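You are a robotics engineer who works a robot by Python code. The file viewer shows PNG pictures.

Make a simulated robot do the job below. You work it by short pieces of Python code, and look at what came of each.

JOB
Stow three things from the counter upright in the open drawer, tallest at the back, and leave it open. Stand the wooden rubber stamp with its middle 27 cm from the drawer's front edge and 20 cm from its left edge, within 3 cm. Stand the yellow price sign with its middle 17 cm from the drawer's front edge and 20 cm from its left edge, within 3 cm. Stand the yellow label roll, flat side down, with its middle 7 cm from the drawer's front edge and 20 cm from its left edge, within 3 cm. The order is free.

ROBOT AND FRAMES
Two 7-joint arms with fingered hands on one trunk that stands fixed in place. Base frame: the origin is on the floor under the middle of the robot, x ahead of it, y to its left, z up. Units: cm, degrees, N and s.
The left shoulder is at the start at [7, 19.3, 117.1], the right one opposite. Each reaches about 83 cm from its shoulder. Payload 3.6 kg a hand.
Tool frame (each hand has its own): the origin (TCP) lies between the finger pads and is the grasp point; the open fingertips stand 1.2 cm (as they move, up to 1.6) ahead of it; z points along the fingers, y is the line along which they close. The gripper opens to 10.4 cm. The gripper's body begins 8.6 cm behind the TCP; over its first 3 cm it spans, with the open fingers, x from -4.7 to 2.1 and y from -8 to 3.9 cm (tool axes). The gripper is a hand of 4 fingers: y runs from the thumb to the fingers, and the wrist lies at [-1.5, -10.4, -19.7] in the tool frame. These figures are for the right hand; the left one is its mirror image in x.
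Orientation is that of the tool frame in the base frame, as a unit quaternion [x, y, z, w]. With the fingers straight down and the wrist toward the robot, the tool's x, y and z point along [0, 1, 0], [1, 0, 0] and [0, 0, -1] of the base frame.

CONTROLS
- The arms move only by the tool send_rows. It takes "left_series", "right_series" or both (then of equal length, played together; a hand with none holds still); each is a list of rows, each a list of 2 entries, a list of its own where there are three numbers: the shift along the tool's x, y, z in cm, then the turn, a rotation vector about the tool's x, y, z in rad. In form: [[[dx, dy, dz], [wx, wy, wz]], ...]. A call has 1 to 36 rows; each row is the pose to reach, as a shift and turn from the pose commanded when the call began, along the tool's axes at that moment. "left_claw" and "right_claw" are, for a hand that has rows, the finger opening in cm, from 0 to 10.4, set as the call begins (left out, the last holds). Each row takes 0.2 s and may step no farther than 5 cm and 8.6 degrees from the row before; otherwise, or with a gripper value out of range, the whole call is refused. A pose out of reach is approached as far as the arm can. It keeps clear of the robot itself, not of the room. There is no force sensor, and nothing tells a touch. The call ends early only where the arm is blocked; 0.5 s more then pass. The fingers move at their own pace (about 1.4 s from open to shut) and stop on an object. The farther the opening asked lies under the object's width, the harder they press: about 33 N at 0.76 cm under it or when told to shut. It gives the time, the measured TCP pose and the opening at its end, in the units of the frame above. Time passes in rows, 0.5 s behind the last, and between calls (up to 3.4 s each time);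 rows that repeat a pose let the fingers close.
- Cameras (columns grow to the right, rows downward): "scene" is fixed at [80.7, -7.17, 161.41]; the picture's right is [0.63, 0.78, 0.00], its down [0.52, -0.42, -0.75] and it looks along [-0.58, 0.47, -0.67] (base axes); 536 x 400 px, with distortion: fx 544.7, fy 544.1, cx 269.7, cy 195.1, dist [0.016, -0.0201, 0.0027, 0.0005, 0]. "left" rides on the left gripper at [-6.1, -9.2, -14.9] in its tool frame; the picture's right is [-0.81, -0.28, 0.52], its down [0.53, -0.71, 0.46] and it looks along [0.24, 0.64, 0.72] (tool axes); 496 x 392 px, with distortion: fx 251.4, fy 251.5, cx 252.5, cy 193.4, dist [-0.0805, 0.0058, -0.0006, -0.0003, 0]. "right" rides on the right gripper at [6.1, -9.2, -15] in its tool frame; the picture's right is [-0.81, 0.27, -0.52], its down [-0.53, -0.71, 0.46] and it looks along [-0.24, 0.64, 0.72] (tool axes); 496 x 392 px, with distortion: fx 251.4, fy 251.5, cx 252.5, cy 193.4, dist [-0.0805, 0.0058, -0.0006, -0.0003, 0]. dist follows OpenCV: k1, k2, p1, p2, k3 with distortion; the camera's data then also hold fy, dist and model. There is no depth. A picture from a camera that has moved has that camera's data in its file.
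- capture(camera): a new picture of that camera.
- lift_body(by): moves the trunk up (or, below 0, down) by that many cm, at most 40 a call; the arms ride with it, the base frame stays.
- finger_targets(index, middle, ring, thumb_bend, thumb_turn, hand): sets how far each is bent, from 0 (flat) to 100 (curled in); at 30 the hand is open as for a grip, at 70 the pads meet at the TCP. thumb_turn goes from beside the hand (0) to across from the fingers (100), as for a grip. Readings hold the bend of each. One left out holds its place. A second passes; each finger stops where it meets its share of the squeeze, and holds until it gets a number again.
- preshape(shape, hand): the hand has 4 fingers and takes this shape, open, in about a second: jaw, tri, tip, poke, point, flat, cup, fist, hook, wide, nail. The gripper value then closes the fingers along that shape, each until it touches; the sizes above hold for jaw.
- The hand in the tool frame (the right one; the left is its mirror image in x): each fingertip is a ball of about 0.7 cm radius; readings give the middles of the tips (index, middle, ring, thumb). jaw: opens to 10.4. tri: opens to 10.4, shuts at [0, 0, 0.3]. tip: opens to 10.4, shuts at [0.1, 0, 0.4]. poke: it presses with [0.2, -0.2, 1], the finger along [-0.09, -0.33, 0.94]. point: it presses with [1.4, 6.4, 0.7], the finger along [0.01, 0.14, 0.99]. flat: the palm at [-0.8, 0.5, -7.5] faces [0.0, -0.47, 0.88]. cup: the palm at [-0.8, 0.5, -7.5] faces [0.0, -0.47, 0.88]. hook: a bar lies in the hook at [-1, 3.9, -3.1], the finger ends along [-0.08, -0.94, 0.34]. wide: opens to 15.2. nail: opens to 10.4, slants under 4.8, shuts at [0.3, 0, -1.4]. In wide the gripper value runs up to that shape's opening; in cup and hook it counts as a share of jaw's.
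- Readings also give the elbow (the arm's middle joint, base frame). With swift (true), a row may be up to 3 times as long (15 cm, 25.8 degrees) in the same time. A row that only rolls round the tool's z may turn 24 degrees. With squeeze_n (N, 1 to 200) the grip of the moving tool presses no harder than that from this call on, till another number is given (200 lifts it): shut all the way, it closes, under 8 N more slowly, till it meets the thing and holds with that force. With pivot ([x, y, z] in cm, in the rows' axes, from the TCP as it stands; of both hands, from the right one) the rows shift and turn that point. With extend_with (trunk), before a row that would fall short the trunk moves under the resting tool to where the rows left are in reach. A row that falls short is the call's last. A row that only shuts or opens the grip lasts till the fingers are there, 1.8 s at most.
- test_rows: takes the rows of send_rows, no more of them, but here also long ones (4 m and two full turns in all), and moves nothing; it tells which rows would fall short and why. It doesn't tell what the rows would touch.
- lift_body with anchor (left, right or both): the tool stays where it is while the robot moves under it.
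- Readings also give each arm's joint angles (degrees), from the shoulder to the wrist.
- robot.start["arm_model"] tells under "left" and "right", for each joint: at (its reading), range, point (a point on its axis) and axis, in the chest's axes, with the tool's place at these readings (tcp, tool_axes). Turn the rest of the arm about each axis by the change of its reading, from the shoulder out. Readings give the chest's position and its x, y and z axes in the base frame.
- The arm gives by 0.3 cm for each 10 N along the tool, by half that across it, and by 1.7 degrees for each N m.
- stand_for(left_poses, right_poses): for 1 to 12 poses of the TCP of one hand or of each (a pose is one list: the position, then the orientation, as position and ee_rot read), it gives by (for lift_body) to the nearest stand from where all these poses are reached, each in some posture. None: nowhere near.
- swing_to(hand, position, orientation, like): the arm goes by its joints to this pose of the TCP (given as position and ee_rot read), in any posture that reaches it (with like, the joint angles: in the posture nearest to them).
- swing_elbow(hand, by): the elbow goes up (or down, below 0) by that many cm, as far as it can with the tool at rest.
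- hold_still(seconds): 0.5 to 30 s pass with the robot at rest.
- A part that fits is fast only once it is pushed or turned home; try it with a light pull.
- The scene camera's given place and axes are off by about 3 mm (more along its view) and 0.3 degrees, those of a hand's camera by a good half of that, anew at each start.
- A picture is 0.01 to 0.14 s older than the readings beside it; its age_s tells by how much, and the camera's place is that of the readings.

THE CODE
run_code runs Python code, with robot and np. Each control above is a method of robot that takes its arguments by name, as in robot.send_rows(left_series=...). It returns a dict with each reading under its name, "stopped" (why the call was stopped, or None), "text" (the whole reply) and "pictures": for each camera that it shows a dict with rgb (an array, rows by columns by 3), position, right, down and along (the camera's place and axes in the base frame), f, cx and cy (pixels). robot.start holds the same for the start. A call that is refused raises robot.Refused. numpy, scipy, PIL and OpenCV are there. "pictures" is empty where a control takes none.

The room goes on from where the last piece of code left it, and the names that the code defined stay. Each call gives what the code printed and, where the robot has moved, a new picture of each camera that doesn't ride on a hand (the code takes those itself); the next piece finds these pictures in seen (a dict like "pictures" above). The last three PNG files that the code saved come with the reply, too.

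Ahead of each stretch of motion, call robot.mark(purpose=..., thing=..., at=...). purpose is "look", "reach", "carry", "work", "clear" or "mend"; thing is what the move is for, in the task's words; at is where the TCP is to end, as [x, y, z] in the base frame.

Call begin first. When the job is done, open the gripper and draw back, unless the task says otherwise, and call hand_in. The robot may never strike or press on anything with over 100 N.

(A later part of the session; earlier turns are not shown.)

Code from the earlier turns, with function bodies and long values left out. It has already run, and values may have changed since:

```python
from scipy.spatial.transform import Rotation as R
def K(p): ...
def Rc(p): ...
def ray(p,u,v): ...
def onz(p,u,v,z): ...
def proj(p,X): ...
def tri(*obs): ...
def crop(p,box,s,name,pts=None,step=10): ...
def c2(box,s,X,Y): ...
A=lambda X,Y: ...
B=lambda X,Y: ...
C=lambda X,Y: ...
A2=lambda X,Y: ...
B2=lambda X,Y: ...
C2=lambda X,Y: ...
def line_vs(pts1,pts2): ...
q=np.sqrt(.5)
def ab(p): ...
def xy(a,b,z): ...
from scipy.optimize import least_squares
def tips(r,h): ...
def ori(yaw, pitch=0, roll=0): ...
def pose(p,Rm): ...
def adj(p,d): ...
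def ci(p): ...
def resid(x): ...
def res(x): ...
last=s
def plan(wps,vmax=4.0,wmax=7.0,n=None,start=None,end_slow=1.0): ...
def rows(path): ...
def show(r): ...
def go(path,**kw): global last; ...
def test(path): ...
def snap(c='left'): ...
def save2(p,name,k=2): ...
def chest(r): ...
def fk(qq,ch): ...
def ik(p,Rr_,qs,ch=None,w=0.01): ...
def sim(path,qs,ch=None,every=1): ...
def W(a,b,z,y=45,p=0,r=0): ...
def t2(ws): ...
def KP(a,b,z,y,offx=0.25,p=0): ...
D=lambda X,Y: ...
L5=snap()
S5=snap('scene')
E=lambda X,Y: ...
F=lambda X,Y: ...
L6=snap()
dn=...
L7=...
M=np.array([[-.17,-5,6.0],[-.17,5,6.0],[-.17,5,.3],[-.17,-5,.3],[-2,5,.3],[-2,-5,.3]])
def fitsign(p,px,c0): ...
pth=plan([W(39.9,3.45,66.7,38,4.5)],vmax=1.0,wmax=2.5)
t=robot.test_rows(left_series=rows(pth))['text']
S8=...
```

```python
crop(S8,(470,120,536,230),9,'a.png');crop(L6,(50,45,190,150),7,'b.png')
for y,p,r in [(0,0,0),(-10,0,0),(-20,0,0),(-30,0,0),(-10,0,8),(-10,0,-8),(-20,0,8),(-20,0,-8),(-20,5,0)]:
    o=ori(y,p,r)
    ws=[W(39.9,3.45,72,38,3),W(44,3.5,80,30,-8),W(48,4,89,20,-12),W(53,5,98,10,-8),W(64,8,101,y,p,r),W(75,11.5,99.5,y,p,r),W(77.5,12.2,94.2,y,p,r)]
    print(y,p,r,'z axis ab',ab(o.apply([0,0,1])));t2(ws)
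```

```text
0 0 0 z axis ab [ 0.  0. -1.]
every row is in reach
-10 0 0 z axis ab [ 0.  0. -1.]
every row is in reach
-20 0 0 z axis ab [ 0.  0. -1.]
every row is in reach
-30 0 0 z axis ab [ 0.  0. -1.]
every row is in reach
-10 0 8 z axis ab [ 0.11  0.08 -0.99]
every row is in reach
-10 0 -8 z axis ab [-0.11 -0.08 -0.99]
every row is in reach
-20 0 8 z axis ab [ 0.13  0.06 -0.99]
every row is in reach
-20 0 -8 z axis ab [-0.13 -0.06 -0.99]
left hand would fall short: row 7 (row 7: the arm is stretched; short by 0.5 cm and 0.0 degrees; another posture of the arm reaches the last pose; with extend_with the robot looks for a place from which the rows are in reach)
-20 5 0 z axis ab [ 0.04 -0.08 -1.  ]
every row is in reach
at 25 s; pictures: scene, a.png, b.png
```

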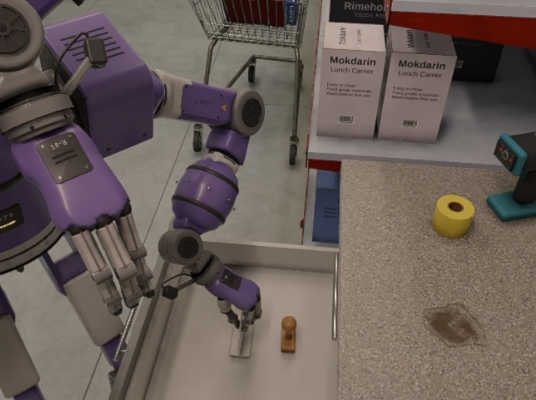

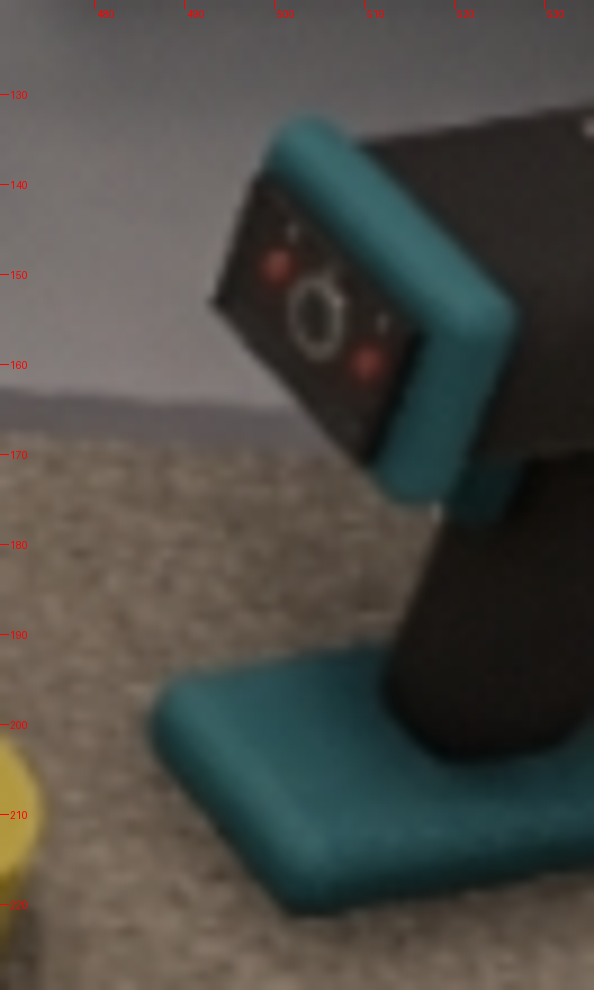

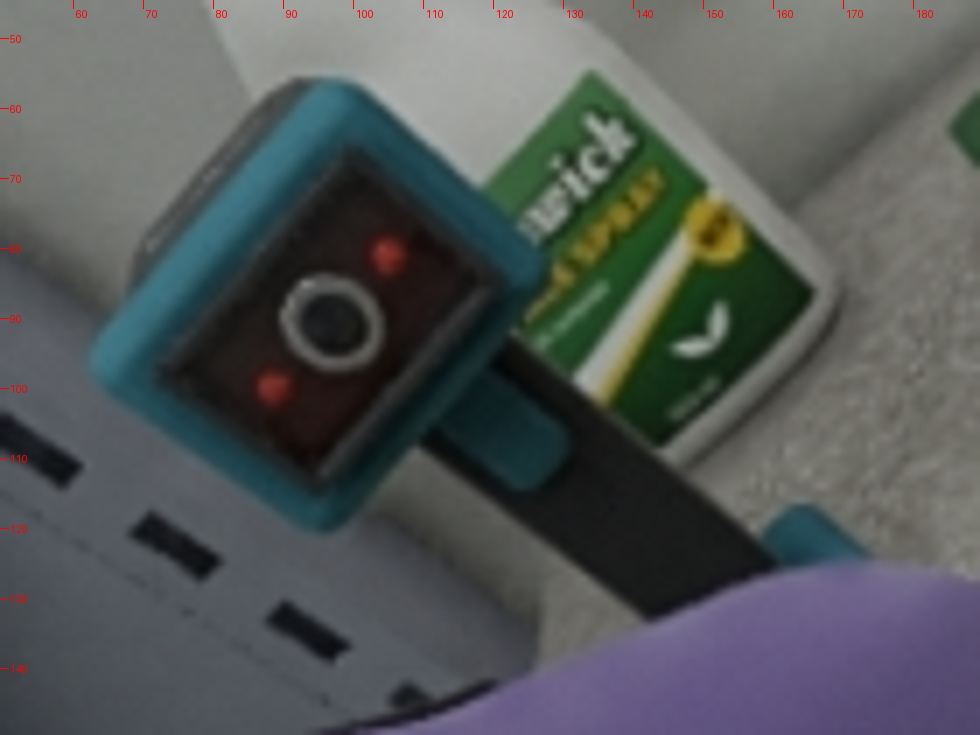

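```python
G=lambda X,Y:(S8,)+c2((470,120),9,X,Y)
H=lambda X,Y:(L6,)+c2((50,45),7,X,Y)
sc=[]
for n,g,h in [('TL',(257,175),(157,375)),('TR',(418,333),(350,147)),('BR',(372,468),(497,288)),('BL',(212,302),(318,492))]:
    t_=tri(G(*g),H(*h));print(n,ab(t_[0]),t_[1]);sc.append(t_[0])
print('base',[ab(onz(*G(*w),92.3)) for w in [(150,725),(290,905)]])
sc=np.array(sc);c=sc.mean(0);big=c+(sc-c)*1.3
U=np.linspace(0,1,12);face=np.array([(1-u)*((1-v)*big[0]+v*big[1])+u*((1-v)*big[3]+v*big[2]) for u in U for v in U])
for y,r in [(0,0),(-10,0),(-20,0),(-20,5),(-25,0),(-25,5)]:
    o=ori(y,0,r);q_=o.inv().apply(face-xy(77.5,12.2,94.2));print(y,r,'min tool x',q_[:,0].min().round(1),q_[q_[:,0].argmin()].round(1))
y,r=-20,3
ws=[W(39.9,3.45,72,38,3),W(44,3.5,80,30,-8),W(48,4,89,20,-12),W(52,5,98,10,-8),W(64,8,101,y,0,r),W(75,11.5,99,y,0,r),W(77.5,12.2,94.2,y,0,r),W(76,11.8,96.5,y,0,r)]
for nm,back in [('A',[W(62,8,98,y),W(50,2,97,-20,-5),W(47,0,88,-20,-5),W(40,2,78,-25),W(30,3.5,73,-30,0,r),W(29.5,3.5,65,-30,0,r)]),
                ('B',[W(62,14,98,-30),W(48,17,97,-40),W(41,16,89,-40),W(33,9,78,-35),W(29.5,3.5,72,-30,0,r),W(29.5,3.5,65,-30,0,r)])]:
    print(nm);t2(ws+back);sim(ws+back,np.array(last['left_joint angles']))
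```

```text
TL [ 82.96  17.93 106.77] [0.02, 0.02]
TR [ 84.88  13.34 106.75] [0.07, 0.07]
BR [ 85.04  13.53 103.57] [0.17, 0.17]
BL [ 82.94  17.9  103.79] [0.03, 0.03]
base [array([84.9 , 18.57, 92.3 ]), array([86.66, 13.35, 92.3 ])]
0 0 min tool x 5.7 [  5.7   5.1 -13. ]
-10 0 min tool x 6.5 [  6.5   4.  -13. ]
-20 0 min tool x 7.1 [  7.1   2.8 -13. ]
-20 5 min tool x 8.1 [ 8.1 -3.6 -8.5]
-25 0 min tool x 7.0 [ 7.  -4.2 -9.2]
-25 5 min tool x 7.8 [ 7.8 -4.2 -8.5]
A
every row is in reach
0 [40.  3. 72.] [ 11.  71. -51. 136. -16. -82. 117.] err 0.0 elb [ 38.  30. 105.] wr [29.  6. 91.]
1 [44.  4. 80.] [ 20.  97. -43. 143.  16. -62. 112.] err 0.0 elb [ 42.  29. 119.] wr [ 37.   7. 101.]
2 [48.  4. 89.] [ 24. 126. -38. 142.  39. -33. 101.] err 0.0 elb [ 40.  25. 134.] wr [ 43.   8. 110.]
3 [52.  5. 98.] [ 29. 147. -43. 136.  70.  -6.  67.] err 0.3 elb [ 33.  21. 142.] wr [ 46.  11. 119.]
4 [ 64.   8. 101.] [ 13. 145. -48. 102.  43.  39.  68.] err 0.0 elb [ 38.  17. 140.] wr [ 60.  18. 121.]
5 [75. 12. 99.] [-10. 133. -40.  65.  41.  55.  77.] err 0.0 elb [ 46.  16. 131.] wr [ 71.  21. 119.]
6 [78. 12. 94.] [-25. 127. -31.  52.  43.  57.  77.] err 0.0 elb [ 48.  16. 126.] wr [ 73.  22. 114.]
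7 [76. 12. 96.] [-16. 130. -36.  60.  42.  55.  76.] err 0.0 elb [ 47.  16. 129.] wr [ 72.  21. 116.]
8 [62.  8. 98.] [ 10. 143. -49. 104.  48.  39.  62.] err 0.0 elb [ 39.  17. 139.] wr [ 59.  18. 118.]
9 [50.  2. 97.] [ 24. 147. -42. 133.  48.  13.  63.] err 0.0 elb [ 35.  19. 142.] wr [ 48.  11. 118.]
10 [47.  0. 88.] [ 26. 119. -40. 137.  35. -15.  63.] err 0.0 elb [ 40.  27. 131.] wr [ 45.   9. 109.]
11 [40.  2. 78.] [ 34. 101. -68. 137. -20. -24.  89.] err 0.1 elb [ 41.  30. 120.] wr [38. 12. 98.]
12 [30.  4. 73.] [ 23.  87. -78. 139. -40. -42.  87.] err 0.0 elb [ 41.  30. 113.] wr [28. 14. 93.]
13 [30.  4. 65.] [ 22.  74. -78. 123. -45. -39.  90.] err 0.0 elb [ 39.  30. 106.] wr [27. 14. 85.]
B
every row is in reach
0 [40.  3. 72.] [ 11.  71. -51. 136. -16. -82. 117.] err 0.0 elb [ 38.  30. 105.] wr [29.  6. 91.]
1 [44.  4. 80.] [ 20.  97. -43. 143.  16. -62. 112.] err 0.0 elb [ 42.  29. 119.] wr [ 37.   7. 101.]
2 [48.  4. 89.] [ 24. 126. -38. 142.  39. -33. 101.] err 0.0 elb [ 40.  25. 134.] wr [ 43.   8. 110.]
3 [52.  5. 98.] [ 29. 147. -43. 136.  70.  -6.  67.] err 0.3 elb [ 33.  21. 142.] wr [ 46.  11. 119.]
4 [ 64.   8. 101.] [ 13. 145. -48. 102.  43.  39.  68.] err 0.0 elb [ 38.  17. 140.] wr [ 60.  18. 121.]
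5 [75. 12. 99.] [-10. 133. -40.  65.  41.  55.  77.] err 0.0 elb [ 46.  16. 131.] wr [ 71.  21. 119.]
6 [78. 12. 94.] [-25. 127. -31.  52.  43.  57.  77.] err 0.0 elb [ 48.  16. 126.] wr [ 73.  22. 114.]
7 [76. 12. 96.] [-16. 130. -36.  60.  42.  55.  76.] err 0.0 elb [ 47.  16. 129.] wr [ 72.  21. 116.]
8 [62. 14. 98.] [ 10. 139. -57.  95.  42.  53.  56.] err 0.0 elb [ 40.  19. 137.] wr [ 61.  24. 118.]
9 [48. 17. 97.] [ 24. 145. -74. 119.  36.  51.  34.] err 0.0 elb [ 34.  21. 141.] wr [ 49.  28. 117.]
10 [41. 16. 89.] [ 34. 134. -84. 131.  40.  32.  17.] err 0.0 elb [ 35.  27. 137.] wr [ 42.  27. 109.]
11 [33.  9. 78.] [ 16. 108. -75. 139. 109.  31. -58.] err 0.1 elb [ 42.  29. 124.] wr [33. 20. 98.]
12 [30.  4. 72.] [ 20.  85. -76. 138. 139.  43. -93.] err 0.0 elb [ 40.  31. 111.] wr [27. 14. 92.]
13 [30.  4. 65.] [ 20.  74. -76. 123. 135.  38. -90.] err 0.0 elb [ 39.  30. 106.] wr [27. 14. 85.]
at 25 s; pictures: scene
```

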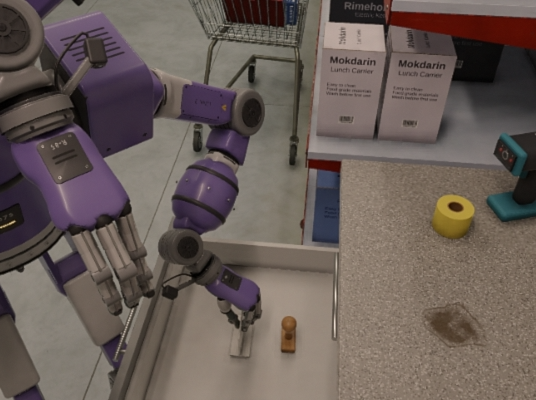

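```python
print('counter left end',ab(onz(*E(308,748),91.6)),ab(onz(*F(683,319),91.6)),ab(onz(*F(1000,335),91.6)))
def onb(p,u,v,b):
    o,d=ray(p,u,v);n=np.array([-q,q,0]);return ab(o+d*(b-o@n)/(d@n))
for b in (27,30,33,36):
    print(b,'upper shelf front',onb(*F(785,22),b),onb(*F(783,48),b),'rear',onb(*F(1070,35),b),onb(*F(1070,97),b),'| lower shelf corner',onb(*F(617,305),b), 'L5 red',onb(*E(20,167),b),onb(*E(100,218),b))
crop(S5,(290,0,536,200),4,'a.png',step=20);crop(L5,(0,0,180,392),3,'b.png',step=20)
```

```text
counter left end [57.81 28.91 91.6 ] [57.77 28.96 91.6 ] [89.9  29.93 91.6 ]
27 upper shelf front [ 63.08  27.   124.44] [ 63.25  27.   122.22] rear [ 85.65  27.   124.48] [ 87.32  27.   119.19] | lower shelf corner [50.89 27.   94.32] L5 red [ 91.85  27.   118.07] [ 92.14  27.   112.38]
30 upper shelf front [ 63.45  30.   123.2 ] [ 63.63  30.   120.9 ] rear [ 86.79  30.   123.24] [ 88.52  30.   117.76] | lower shelf corner [50.85 30.   92.05] L5 red [ 96.4   30.   118.23] [ 96.72  30.   111.9 ]
33 upper shelf front [ 63.83  33.   121.95] [ 64.01  33.   119.57] rear [ 87.93  33.   121.99] [ 89.72  33.   116.34] | lower shelf corner [50.81 33.   89.79] L5 red [100.94  33.   118.39] [101.29  33.   111.43]
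36 upper shelf front [ 64.2  36.  120.7] [ 64.4   36.   118.25] rear [ 89.07  36.   120.75] [ 90.92  36.   114.91] | lower shelf corner [50.77 36.   87.52] L5 red [105.48  36.   118.55] [105.87  36.   110.95]
at 25 s; pictures: a.png, b.png
```

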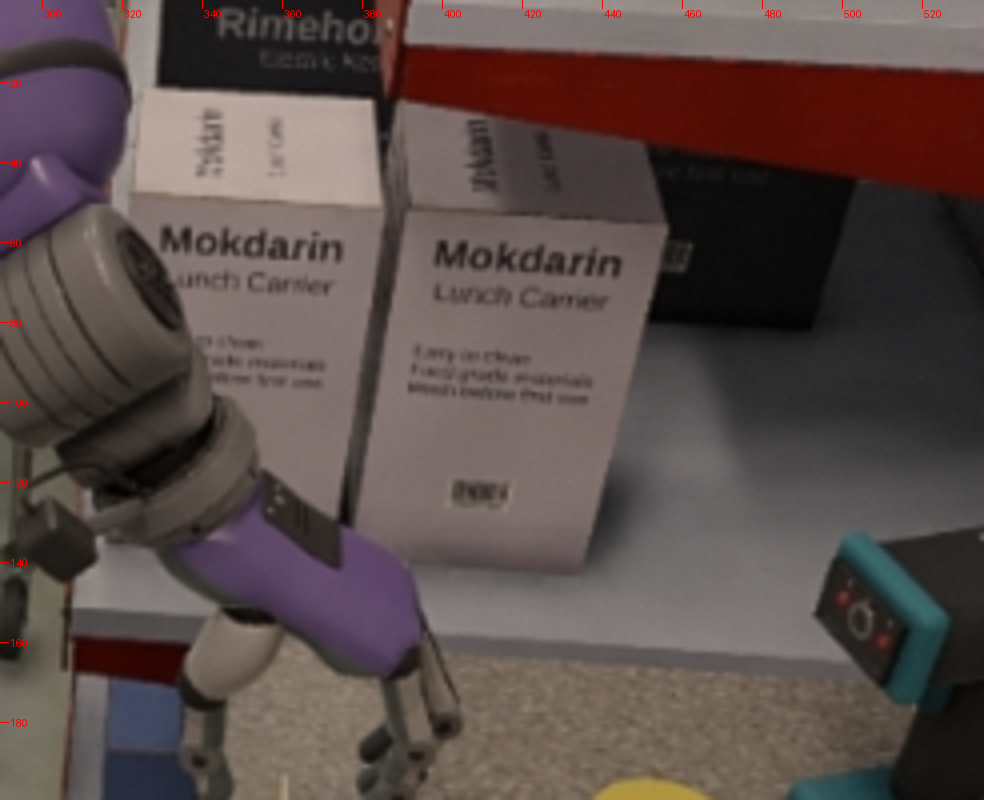

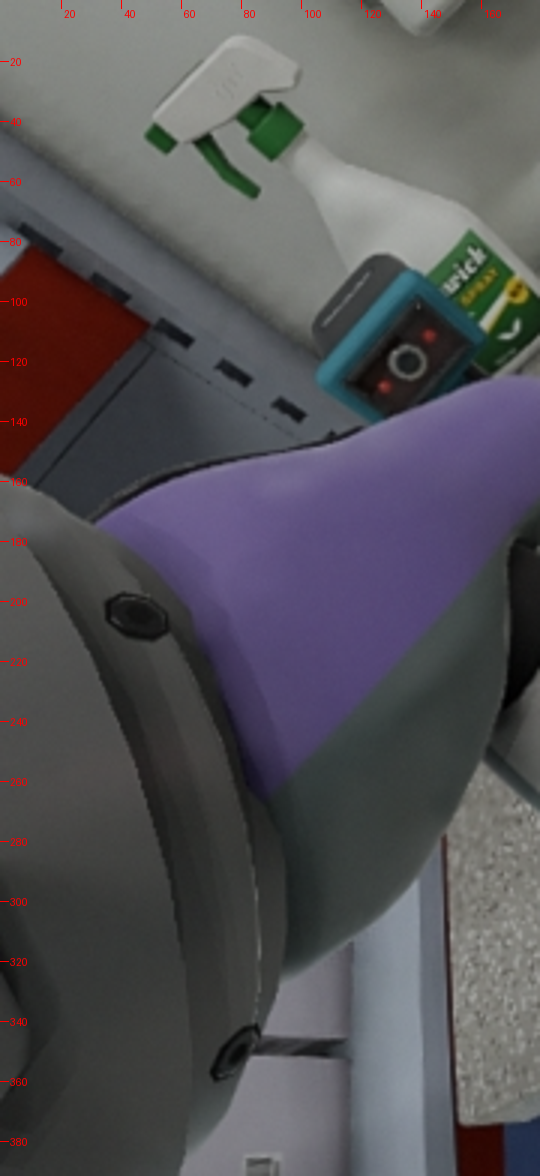

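```python
w=W(39.9,3.45,66.45,38,4.5)
go([w])
robot.mark(purpose='clear',thing='yellow price sign',at=xy(39.9,3.45,71.5).round(1).tolist())
go([w],left_claw=4.5)
YR,RR=-20,3
def RP(a,b,z,y=YR,r=RR):
    o=ori(y,0,r);return (xy(a,b,z)-o.apply([0.5,0,0]),o)
ws=[W(39.9,3.45,71.5,37,3),W(43.5,3.6,80,28,-7),W(47.5,4.2,89,17,-11),W(52,5.5,97.5,6,-8),W(63,8.5,101,-12,0,2),RP(73,11.2,100.5)]
pth=plan(ws,vmax=4)
t=robot.test_rows(left_series=rows(pth))['text'];print(len(pth),t)
if t.startswith('every'):
    robot.mark(purpose='reach',thing='yellow label roll',at=RP(77.5,12.25,94)[0].round(1).tolist())
    go(pth)
    L9=snap();S9=snap('scene')
    circ=lambda a,b,z,r=3.24:[xy(a+r*np.cos(t),b+r*np.sin(t),z) for t in np.linspace(0,6.28,24)]
    crop(L9,(110,130,400,392),4,'a.png',pts=list(proj(L9,circ(77.52,12.25,95.7)+circ(77.52,12.25,91.6))),step=20)
    save2(L9,'b.png');save2(S9,'c.png')
```

```text
t 25.7 stopped None | pos [26.01, 30.53, 66.58] ab [39.98  3.2  66.58] cmd [39.9   3.45 66.45] rot err [-0.  -0.1 -0.1]
 gap 0.0 bend [70.0, 71.0, 72.0, 69.0, 100.0] tips [[-0.43, 0.41, 0.44], [1.16, 0.15, 0.4], [2.73, -0.01, -0.05], [0.0, -1.04, 0.31]]
 joints [11.6, 63.0, -52.8, 124.5, -22.3, -77.6, 117.1] elbow [4.25, 46.19, 101.46] [ 35.67  29.66 101.46] chest [5.09, -0.03, 118.1] right [41.75, 4.38, 119.95]
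t 27.3 stopped None | pos [26.01, 30.54, 66.6] ab [39.99  3.2  66.6 ] cmd [39.9   3.45 66.45] rot err [ 0.  -0.3  0.1]
 gap 4.39 bend [53.0, 53.0, 53.0, 55.0, 100.0] tips [[-0.59, 2.88, 0.4], [1.1, 2.99, 0.36], [2.8, 3.04, -0.01], [-0.01, -3.06, 0.29]]
 joints [11.6, 63.1, -52.8, 124.6, -22.3, -77.6, 117.1] elbow [4.0, 45.96, 101.15] [ 35.33  29.67 101.15] chest [5.09, -0.03, 118.1] right [41.75, 4.38, 119.95]
17 left hand would fall short: row 6 (row 6: joint 4 at its end (1 is at the shoulder); short by 4.0 cm and 5.0 degrees; another posture of the arm reaches the last pose; with extend_with the robot looks for a place from which the rows are in reach)
left fingertips at the last pose, as now bent (base frame): [[46.2, 57.5, 100.1], [46.9, 59.1, 100.2], [47.4, 60.7, 100.7], [40.8, 60.2, 100.2]]
at 27 s; pictures: scene
```

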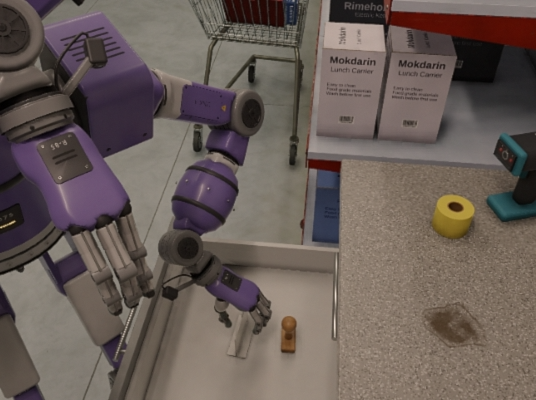

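```python
def jl(path):
    qs=np.array(last['left_joint angles']);o=[]
    for p,r in path:
        qs,e=ik(p,r,qs,chest(last));o.append(round(qs[3]+e*5))
    return o
print(jl(pth))
ws=[W(39.9,3.45,71,36,1),W(43.8,3.6,78.5,25,-12),W(47.5,4.2,88,14,-16),W(52,5.5,97.5,4,-11),W(63,8.5,101,-12,0,2),RP(73,11.2,100.5)]
pth=plan(ws,vmax=3.8)
print(jl(pth));print([ab(p).round(0).tolist() for p,r in pth]);test(pth)
```

```text
[126, 131, 139, 143, 144, 145, 143, 141, 139, 136, 126, 117, 106, 94, 83, 76, 73]
[126, 131, 138, 139, 139, 140, 139, 138, 137, 137, 130, 123, 115, 105, 93, 83, 76, 74]
[[40.0, 3.0, 67.0], [40.0, 3.0, 69.0], [40.0, 3.0, 73.0], [42.0, 3.0, 76.0], [44.0, 4.0, 78.0], [45.0, 4.0, 82.0], [46.0, 4.0, 85.0], [48.0, 4.0, 89.0], [49.0, 5.0, 92.0], [51.0, 5.0, 96.0], [53.0, 6.0, 98.0], [56.0, 7.0, 100.0], [60.0, 8.0, 101.0], [64.0, 9.0, 101.0], [67.0, 10.0, 101.0], [70.0, 10.0, 101.0], [72.0, 11.0, 101.0], [73.0, 11.0, 100.0]]
every row is in reach
left fingertips at the last pose, as now bent (base frame): [[46.2, 57.5, 100.1], [46.9, 59.1, 100.2], [47.4, 60.7, 100.7], [40.8, 60.2, 100.2]]
at 27 s; pictures: scene
```

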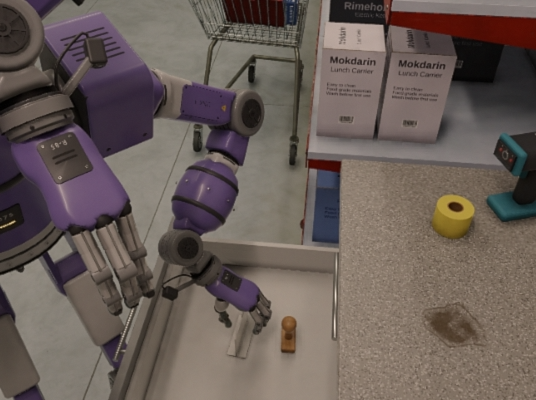

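```python
hb=np.array([[x,y,z] for x in(-2.1,4.7) for y,z in[(5.5,1),(6,-3),(3.9,-8.6),(3.9,-11.6),(-8,-8.6),(-4.5,1)]])
def clr(path,extra=None):
    o=[]
    for p,r in path:
        X=np.array([ab(v) for v in p+r.apply(hb if extra is None else np.vstack([hb,extra]))])
        o.append(float(np.hypot(np.maximum(57.2-X[:,0],0),np.maximum(X[:,2]-91.6,0)).min().round(1)))
    return o
c_=clr(pth);print(c_)
if min(c_)>1.2:
    robot.mark(purpose='reach',thing='yellow label roll',at=RP(77.5,12.25,94)[0].round(1).tolist())
    go(pth)
    L9=snap();S9=snap('scene')
    circ=lambda a,b,z,r=3.24:[xy(a+r*np.cos(t),b+r*np.sin(t),z) for t in np.linspace(0,6.28,24)]
    crop(L9,(110,130,400,392),4,'a.png',pts=list(proj(L9,circ(77.52,12.25,95.7)+circ(77.52,12.25,91.6))),step=20)
    save2(L9,'b.png');save2(S9,'c.png')
```

```text
[11.0, 10.8, 10.0, 7.9, 5.7, 4.1, 2.7, 1.2, 1.2, 2.0, 4.8, 6.6, 7.9, 8.3, 8.2, 8.1, 7.9, 7.8]
at 27 s; pictures: none, as the robot has not moved
```

```python
ws=[W(39.9,3.45,71,36,1),W(43.5,3.6,78.5,25,-12),W(46.3,4.2,88,14,-15),W(51,5.5,97.5,4,-12),W(63,8.5,101,-12,0,2),RP(73,11.2,100.5)]
pth=plan(ws,vmax=3.8);c_=clr(pth);print(jl(pth),c_)
t=robot.test_rows(left_series=rows(pth))['text'];print(t)
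if min(c_)>1.8 and t.startswith('every'):
    robot.mark(purpose='reach',thing='yellow label roll',at=RP(77.5,12.25,94)[0].round(1).tolist())
    go(pth)
    L9=snap();S9=snap('scene')
    circ=lambda a,b,z,r=3.24:[xy(a+r*np.cos(t),b+r*np.sin(t),z) for t in np.linspace(0,6.28,24)]
    crop(L9,(110,130,400,392),4,'a.png',pts=list(proj(L9,circ(77.52,12.25,95.7)+circ(77.52,12.25,91.6))),step=20)
    save2(L9,'b.png');save2(S9,'c.png')
```

```text
[126, 131, 138, 139, 140, 141, 142, 141, 139, 137, 130, 123, 115, 105, 94, 83, 76, 74] [11.0, 10.8, 9.9, 8.0, 5.9, 4.7, 3.6, 2.3, 2.2, 2.5, 5.0, 6.7, 7.9, 8.3, 8.2, 8.1, 7.9, 7.8]
every row is in reach
left fingertips at the last pose, as now bent (base frame): [[46.2, 57.5, 100.1], [46.9, 59.1, 100.2], [47.4, 60.7, 100.7], [40.8, 60.2, 100.2]]
t 31.7 stopped None | pos [43.78, 58.85, 100.13] ab [ 72.57  10.66 100.13] cmd [ 72.55  10.99 100.47] rot err [ 0.  -0.2 -0. ]
 gap 4.39 bend [53.0, 53.0, 53.0, 55.0, 100.0] tips [[-0.59, 2.88, 0.4], [1.1, 2.99, 0.36], [2.8, 3.04, -0.01], [-0.01, -3.06, 0.29]]
 joints [66.8, 95.4, -39.5, 73.6, 118.0, -61.5, -46.7] elbow [7.89, 50.82, 119.3] [ 41.51  30.36 119.3 ] chest [5.1, -0.02, 118.12] right [41.77, 4.39, 119.95]
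at 32 s; pictures: scene, a.png, b.png, c.png
```

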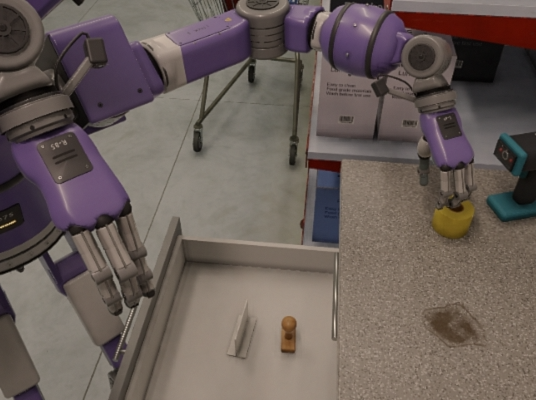

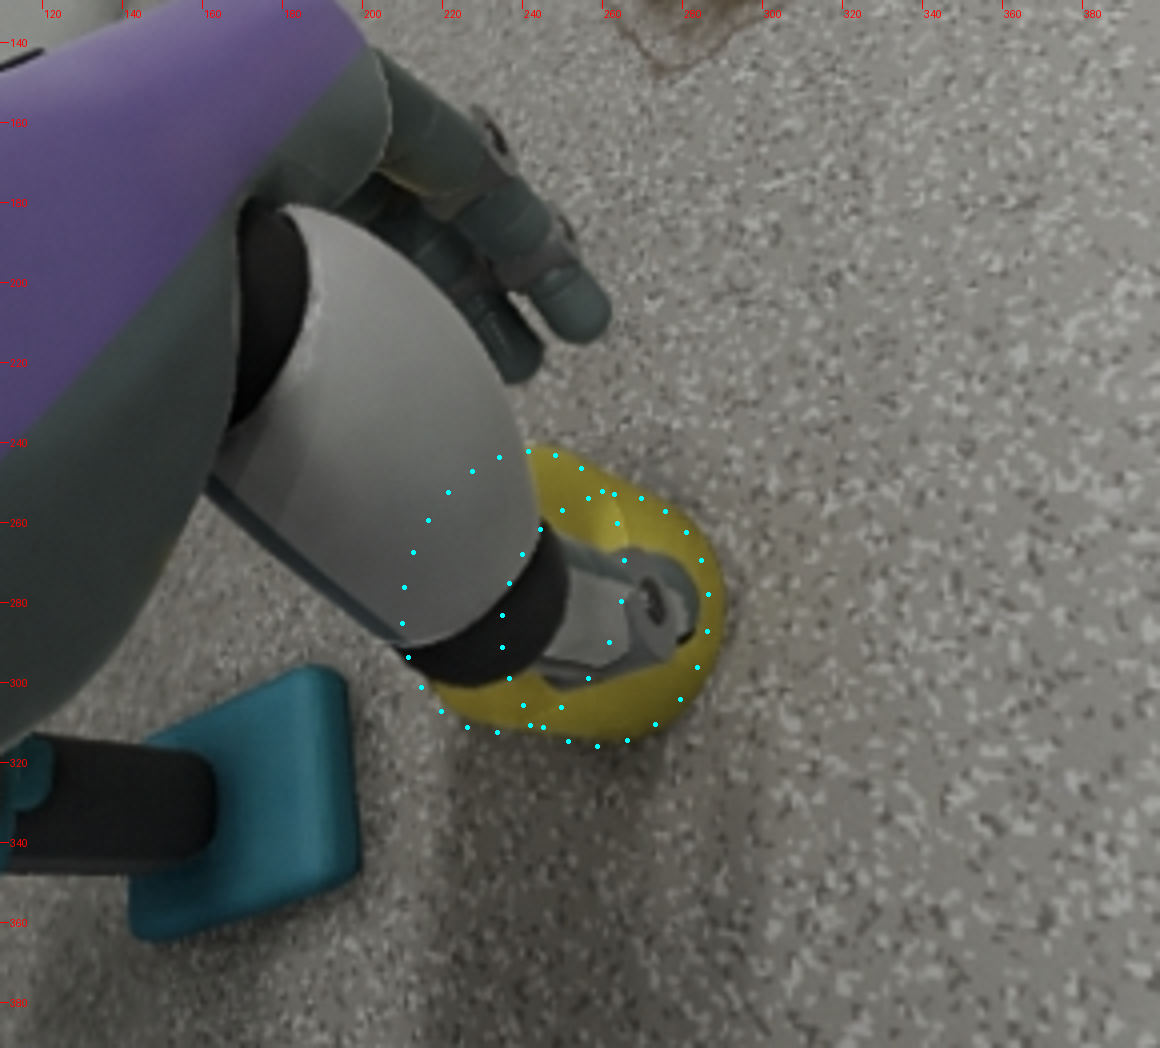

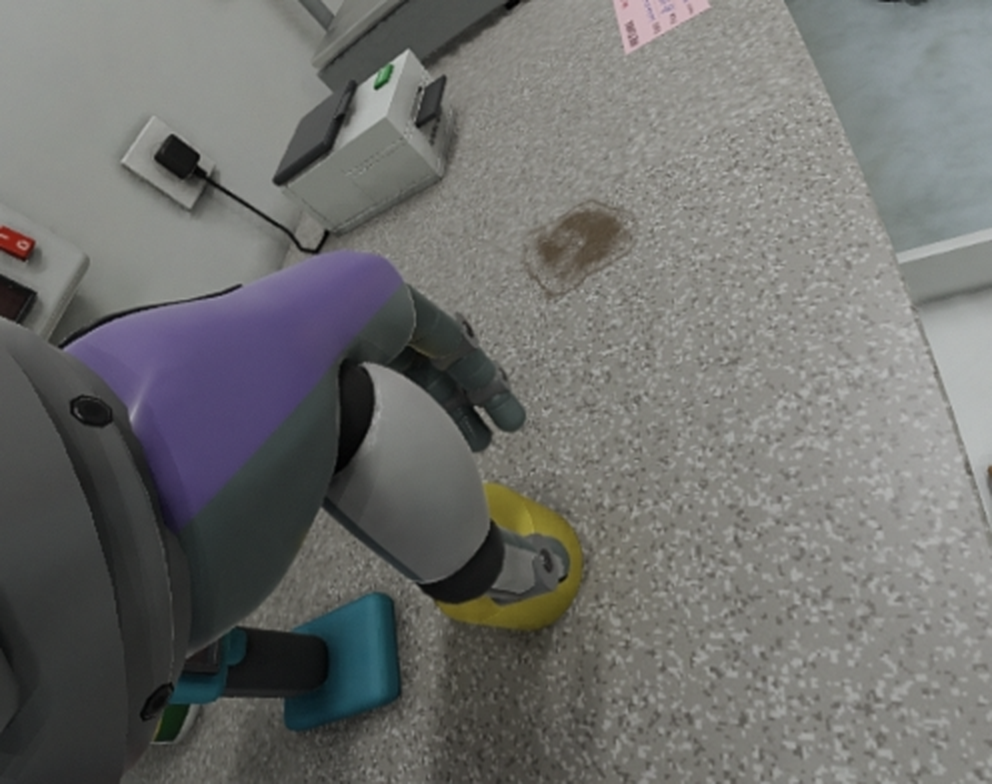

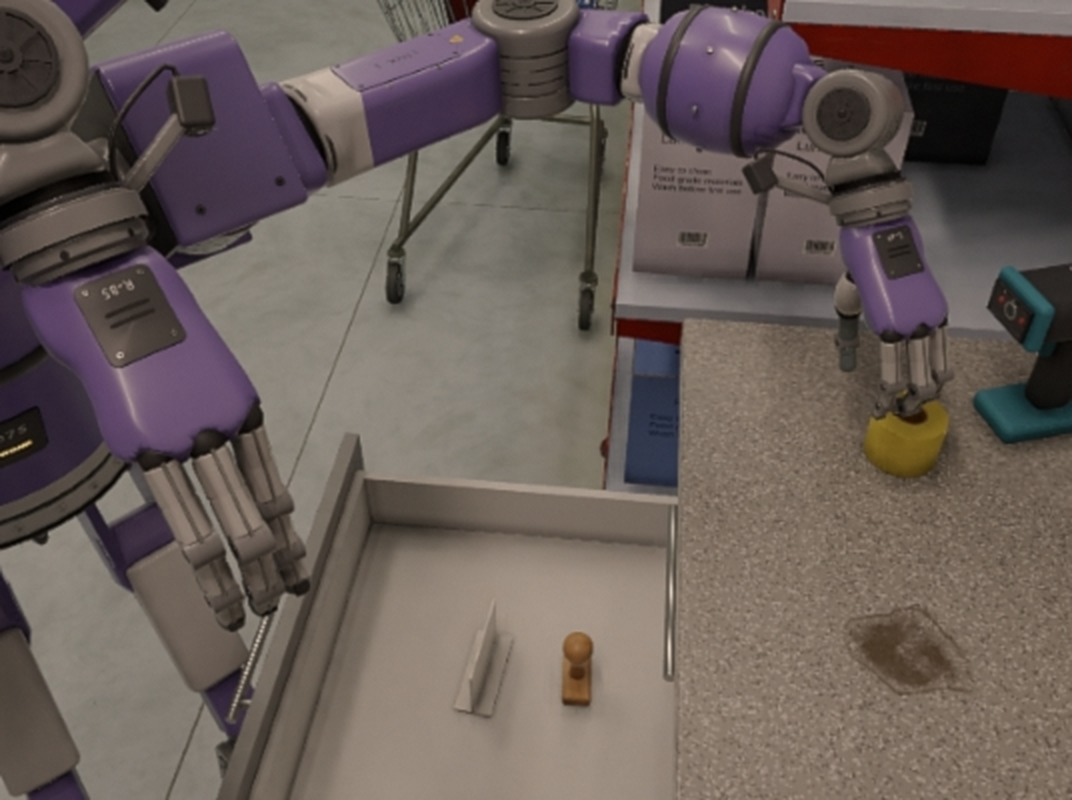

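```python
w=RP(77.35,12.35,94.2)
pth=plan([RP(76.9,12.2,98.8),w],vmax=1.8)
t=robot.test_rows(left_series=rows(pth))['text'];print(t,[ab(p).round(1).tolist() for p,r in pth])
if t.startswith('every'):
    r=go(pth,left_claw=9.4)
    if r['stopped'] is None and np.linalg.norm(np.array(r['left_position'])-w[0])<0.8:
        go([w],left_claw=0,squeeze_n=16)
    L10=snap();S10=snap('scene')
    crop(L10,(110,110,400,392),4,'a.png',pts=list(proj(L10,circ(77.35,12.1,95.75)+circ(77.35,12.1,91.6))),step=20)
    crop(S10,(390,90,536,260),6,'b.png')
```

```text
every row is in reach
left fingertips at the last pose, as now bent (base frame): [[48.5, 61.4, 93.8], [49.1, 63.0, 93.9], [49.7, 64.6, 94.4], [43.0, 64.0, 93.9]] [[72.9, 11.1, 100.4], [73.9, 11.3, 100.3], [75.5, 11.7, 99.7], [76.5, 12.0, 98.5], [76.8, 12.1, 96.8], [76.9, 12.1, 95.3], [76.9, 12.1, 94.5], [76.9, 12.1, 94.2]]
t 33.6 stopped None | pos [45.95, 62.86, 94.28] ab [76.94 11.96 94.28] cmd [76.9  12.14 94.17] rot err [-0.1 -0.1 -0.1]
 gap 9.63 bend [33.0, 34.0, 34.0, 33.0, 97.0] tips [[-0.62, 5.34, 0.36], [1.14, 5.42, 0.36], [2.84, 5.35, 0.1], [-0.03, -5.47, 0.33]]
 joints [67.1, 81.1, -32.7, 54.6, 108.8, -66.7, -56.8] elbow [12.8, 49.7, 113.95] [ 44.19  26.09 113.95] chest [5.08, -0.03, 118.12] right [41.75, 4.38, 119.96]
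t 35.7 stopped None | pos [45.96, 62.86, 94.3] ab [76.95 11.95 94.3 ] cmd [76.9  12.14 94.17] rot err [-0.1 -0.1 -0.1]
 gap 6.56 bend [46.0, 47.0, 54.0, 44.0, 99.0] tips [[-0.61, 3.77, 0.44], [1.15, 3.76, 0.4], [2.81, 2.97, 0.12], [0.04, -4.15, 0.29]]
 joints [67.1, 81.1, -32.7, 54.6, 108.8, -66.7, -56.8] elbow [12.8, 49.7, 113.95] [ 44.19  26.09 113.95] chest [5.08, -0.03, 118.12] right [41.75, 4.38, 119.95]
at 36 s; pictures: scene, a.png, b.png
```

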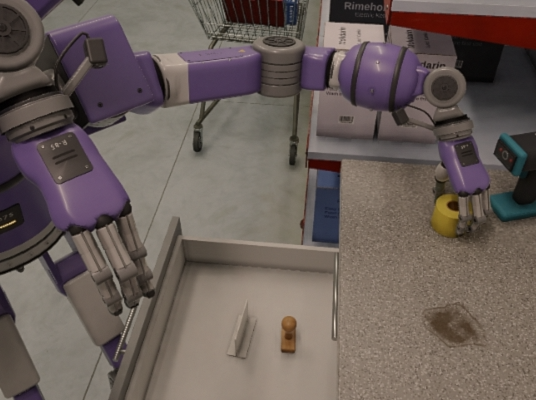

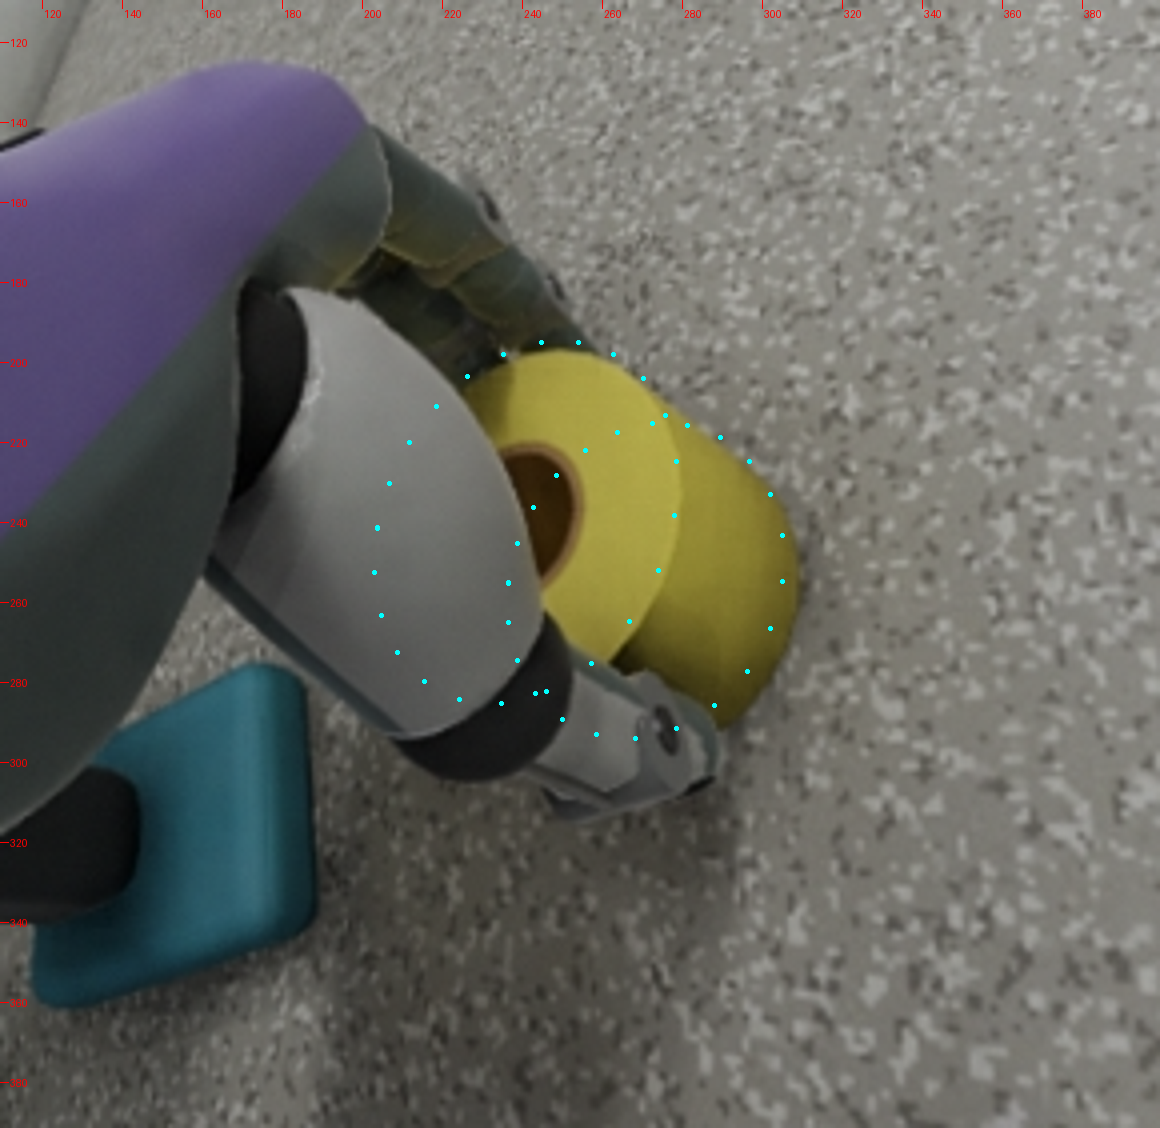

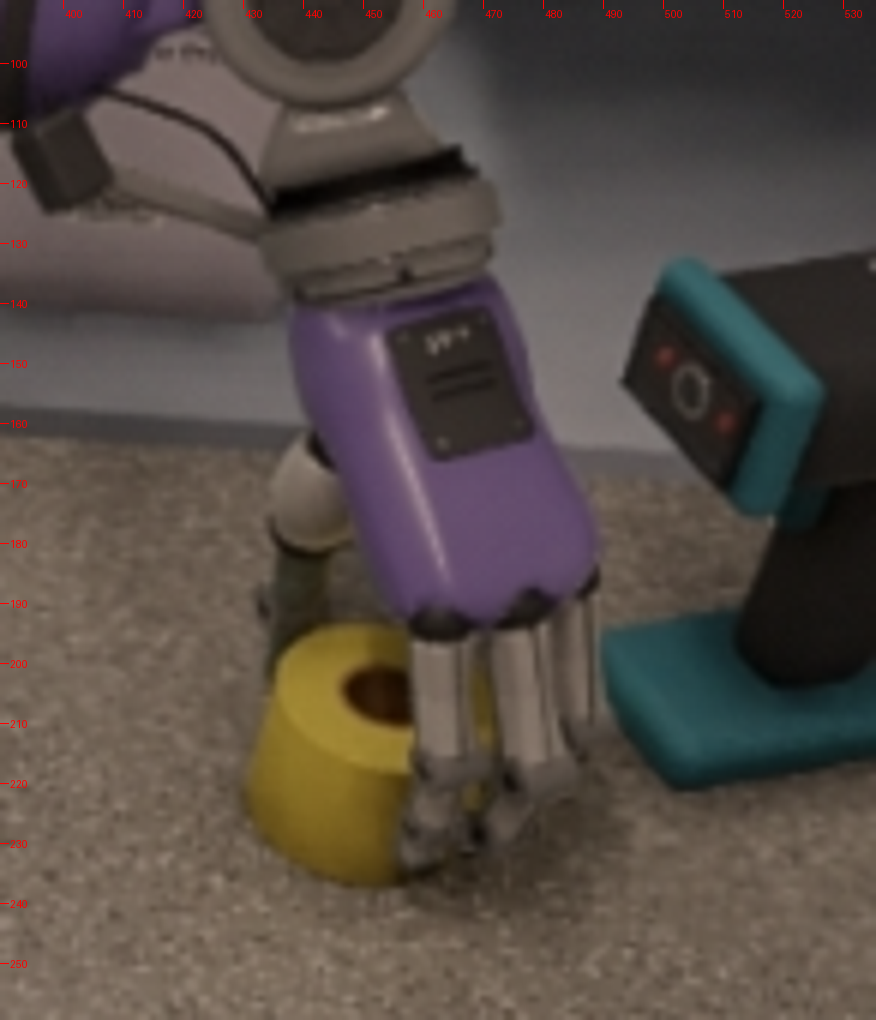

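```python
YF=-35
ex=np.array([[0.3+3.3*np.cos(t),3.3*np.sin(t),2.7] for t in np.linspace(0,6.28,12)])
cands={'A':[W(75.5,11.6,96.6,-20,0,3),W(62,7,98,-20,0,3),W(50,2,97.5,-22,-5,2),W(46,0,88,-25,-6,1),W(39,1.5,79,-30,-3,1),W(30.5,3.3,73,YF,0,3),W(29.4,3.5,68,YF,0,3)],
 'B':[W(75.5,11.6,96.6,-20,0,3),W(62,10,98,-24,0,3),W(50,8,97.5,-28,-3,2),W(45,7,88,-32,-4,1),W(38,5,79,-35,-2,1),W(30.5,3.6,73,YF,0,3),W(29.4,3.5,68,YF,0,3)]}
for k_,ws in cands.items():
    pth=plan(ws,vmax=3.8);print(k_,len(pth),clr(pth,ex)[6:]);test(pth+[W(29.4,3.5,65,YF,0,3)])
    sim(pth,np.array(last['left_joint angles']),chest(last),every=2)
```

```text
A 21 [3.5, 3.5, 4.2, 3.5, 3.5, 4.4, 6.3, 8.7, 11.4, 14.5, 17.9, 20.9, 21.9, 22.1, 22.2]
every row is in reach
left fingertips at the last pose, as now bent (base frame): [[21.2, 20.6, 64.5], [22.1, 22.1, 64.7], [22.4, 23.9, 65.1], [15.1, 25.6, 64.8]]
0 [77. 12. 95.] [ 67.  82. -33.  56. 109. -67. -56.] err 0.0 elb [ 44.  27. 114.] wr [ 73.  22. 115.]
2 [72. 10. 97.] [ 63.  97. -43.  76. 122. -55. -49.] err 0.0 elb [ 41.  30. 120.] wr [ 68.  20. 117.]
4 [65.  8. 98.] [ 64. 110. -52.  99. 125. -41. -40.] err 0.0 elb [ 37.  33. 125.] wr [ 61.  18. 118.]
6 [58.  5. 98.] [ 60. 119. -53. 117. 121. -31. -28.] err 0.0 elb [ 35.  33. 129.] wr [ 54.  15. 118.]
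8 [51.  2. 98.] [ 50. 127. -45. 132. 112. -23. -11.] err 0.0 elb [ 34.  30. 134.] wr [ 48.  11. 118.]
10 [47.  1. 92.] [ 43. 120. -45. 138.  78. -21.  18.] err 0.0 elb [ 37.  30. 131.] wr [ 45.   9. 113.]
12 [44.  0. 85.] [ 48. 107. -59. 138.  48. -25.  35.] err 0.0 elb [ 40.  31. 124.] wr [ 43.   8. 106.]
14 [40.  1. 80.] [ 55. 101. -81. 139.  11. -24.  57.] err 0.0 elb [ 40.  31. 120.] wr [ 38.  11. 100.]
16 [34.  3. 76.] [ 52.  94. -96. 141. -26. -31.  79.] err 0.0 elb [ 41.  31. 117.] wr [32. 13. 96.]
18 [30.  3. 70.] [  46.   84. -101.  133.  -43.  -39.   88.] err 0.0 elb [ 41.  29. 111.] wr [28. 14. 90.]
20 [29.  4. 68.] [  45.   80. -102.  129.  -46.  -39.   91.] err 0.0 elb [ 41.  29. 109.] wr [28. 14. 88.]
B 21 [3.5, 3.5, 4.6, 4.0, 4.6, 5.9, 8.0, 10.2, 12.6, 15.3, 18.4, 21.0, 21.9, 22.1, 22.2]
every row is in reach
left fingertips at the last pose, as now bent (base frame): [[21.2, 20.6, 64.5], [22.1, 22.1, 64.7], [22.4, 23.9, 65.1], [15.1, 25.6, 64.8]]
0 [77. 12. 95.] [ 67.  82. -33.  56. 109. -67. -56.] err 0.0 elb [ 44.  26. 114.] wr [ 73.  22. 115.]
2 [72. 11. 97.] [ 63.  97. -43.  75. 123. -55. -51.] err 0.0 elb [ 41.  30. 120.] wr [ 68.  21. 117.]
4 [65. 10. 98.] [ 67. 111. -57.  96. 132. -44. -50.] err 0.0 elb [ 37.  33. 125.] wr [ 61.  20. 118.]
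6 [58.  9. 98.] [ 69. 121. -62. 114. 132. -36. -48.] err 0.0 elb [ 33.  34. 128.] wr [ 55.  19. 118.]
8 [50.  8. 98.] [ 68. 129. -64. 129. 129. -30. -43.] err 0.0 elb [ 29.  34. 132.] wr [ 48.  17. 118.]
10 [47.  7. 92.] [ 60. 126. -69. 135. 121. -18. -42.] err 0.0 elb [ 32.  33. 131.] wr [ 45.  16. 112.]
12 [43.  7. 86.] [ 37. 121. -65. 137. 117.   3. -44.] err 0.0 elb [ 38.  29. 131.] wr [ 43.  16. 106.]
14 [39.  5. 80.] [ 14. 112. -56. 138. 130.  20. -64.] err 0.0 elb [ 42.  27. 126.] wr [ 38.  15. 100.]
16 [33.  4. 76.] [  3.  98. -53. 140. 139.  32. -86.] err 0.0 elb [ 42.  29. 118.] wr [32. 14. 96.]
18 [30.  4. 70.] [  3.  82. -56. 133. 140.  35. -99.] err 0.0 elb [ 39.  31. 111.] wr [28. 14. 90.]
20 [29.  4. 68.] [   3.   78.  -56.  129.  140.   33. -100.] err 0.0 elb [ 38.  32. 108.] wr [28. 14. 88.]
at 36 s; pictures: scene
```

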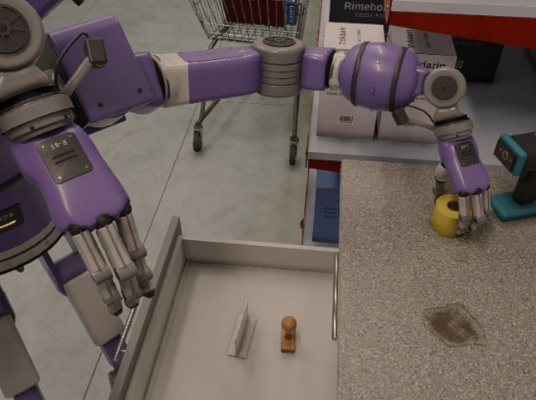

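```python
robot.mark(purpose='carry',thing='yellow label roll',at=xy(29.4,3.5,65).round(1).tolist())
go(plan(cands['A'],vmax=3.8))
L11=snap();S11=snap('scene')
Rt=R.from_quat(last['left_ee_rot']);cc=ab(np.array(last['left_position'])+Rt.apply([0.3,-0.2,0]));print(cc)
crop(L11,(110,110,400,392),4,'a.png',pts=list(proj(L11,circ(cc[0],cc[1],cc[2]+1.45)+circ(cc[0],cc[1],cc[2]-2.7))),step=20)
save2(L11,'b.png');crop(S11,(110,200,340,400),5,'c.png',step=20)
```

```text
t 41.2 stopped None | pos [18.38, 23.38, 67.94] ab [29.53  3.54 67.94] cmd [29.4  3.5 68. ] rot err [ 0.1  0.  -0.1]
 gap 5.37 bend [52.0, 50.0, 54.0, 47.0, 100.0] tips [[-0.6, 3.12, 0.43], [1.11, 3.41, 0.31], [2.8, 2.75, 0.01], [-0.05, -3.81, 0.29]]
 joints [-29.9, 17.0, 13.2, 128.8, 47.5, -42.8, -49.8] elbow [-16.59, 28.92, 98.82] [ 8.72 32.18 98.82] chest [5.1, -0.03, 118.09] right [41.76, 4.38, 119.96]
[29.79  3.78 67.96]
at 41 s; pictures: scene, a.png, b.png, c.png
```

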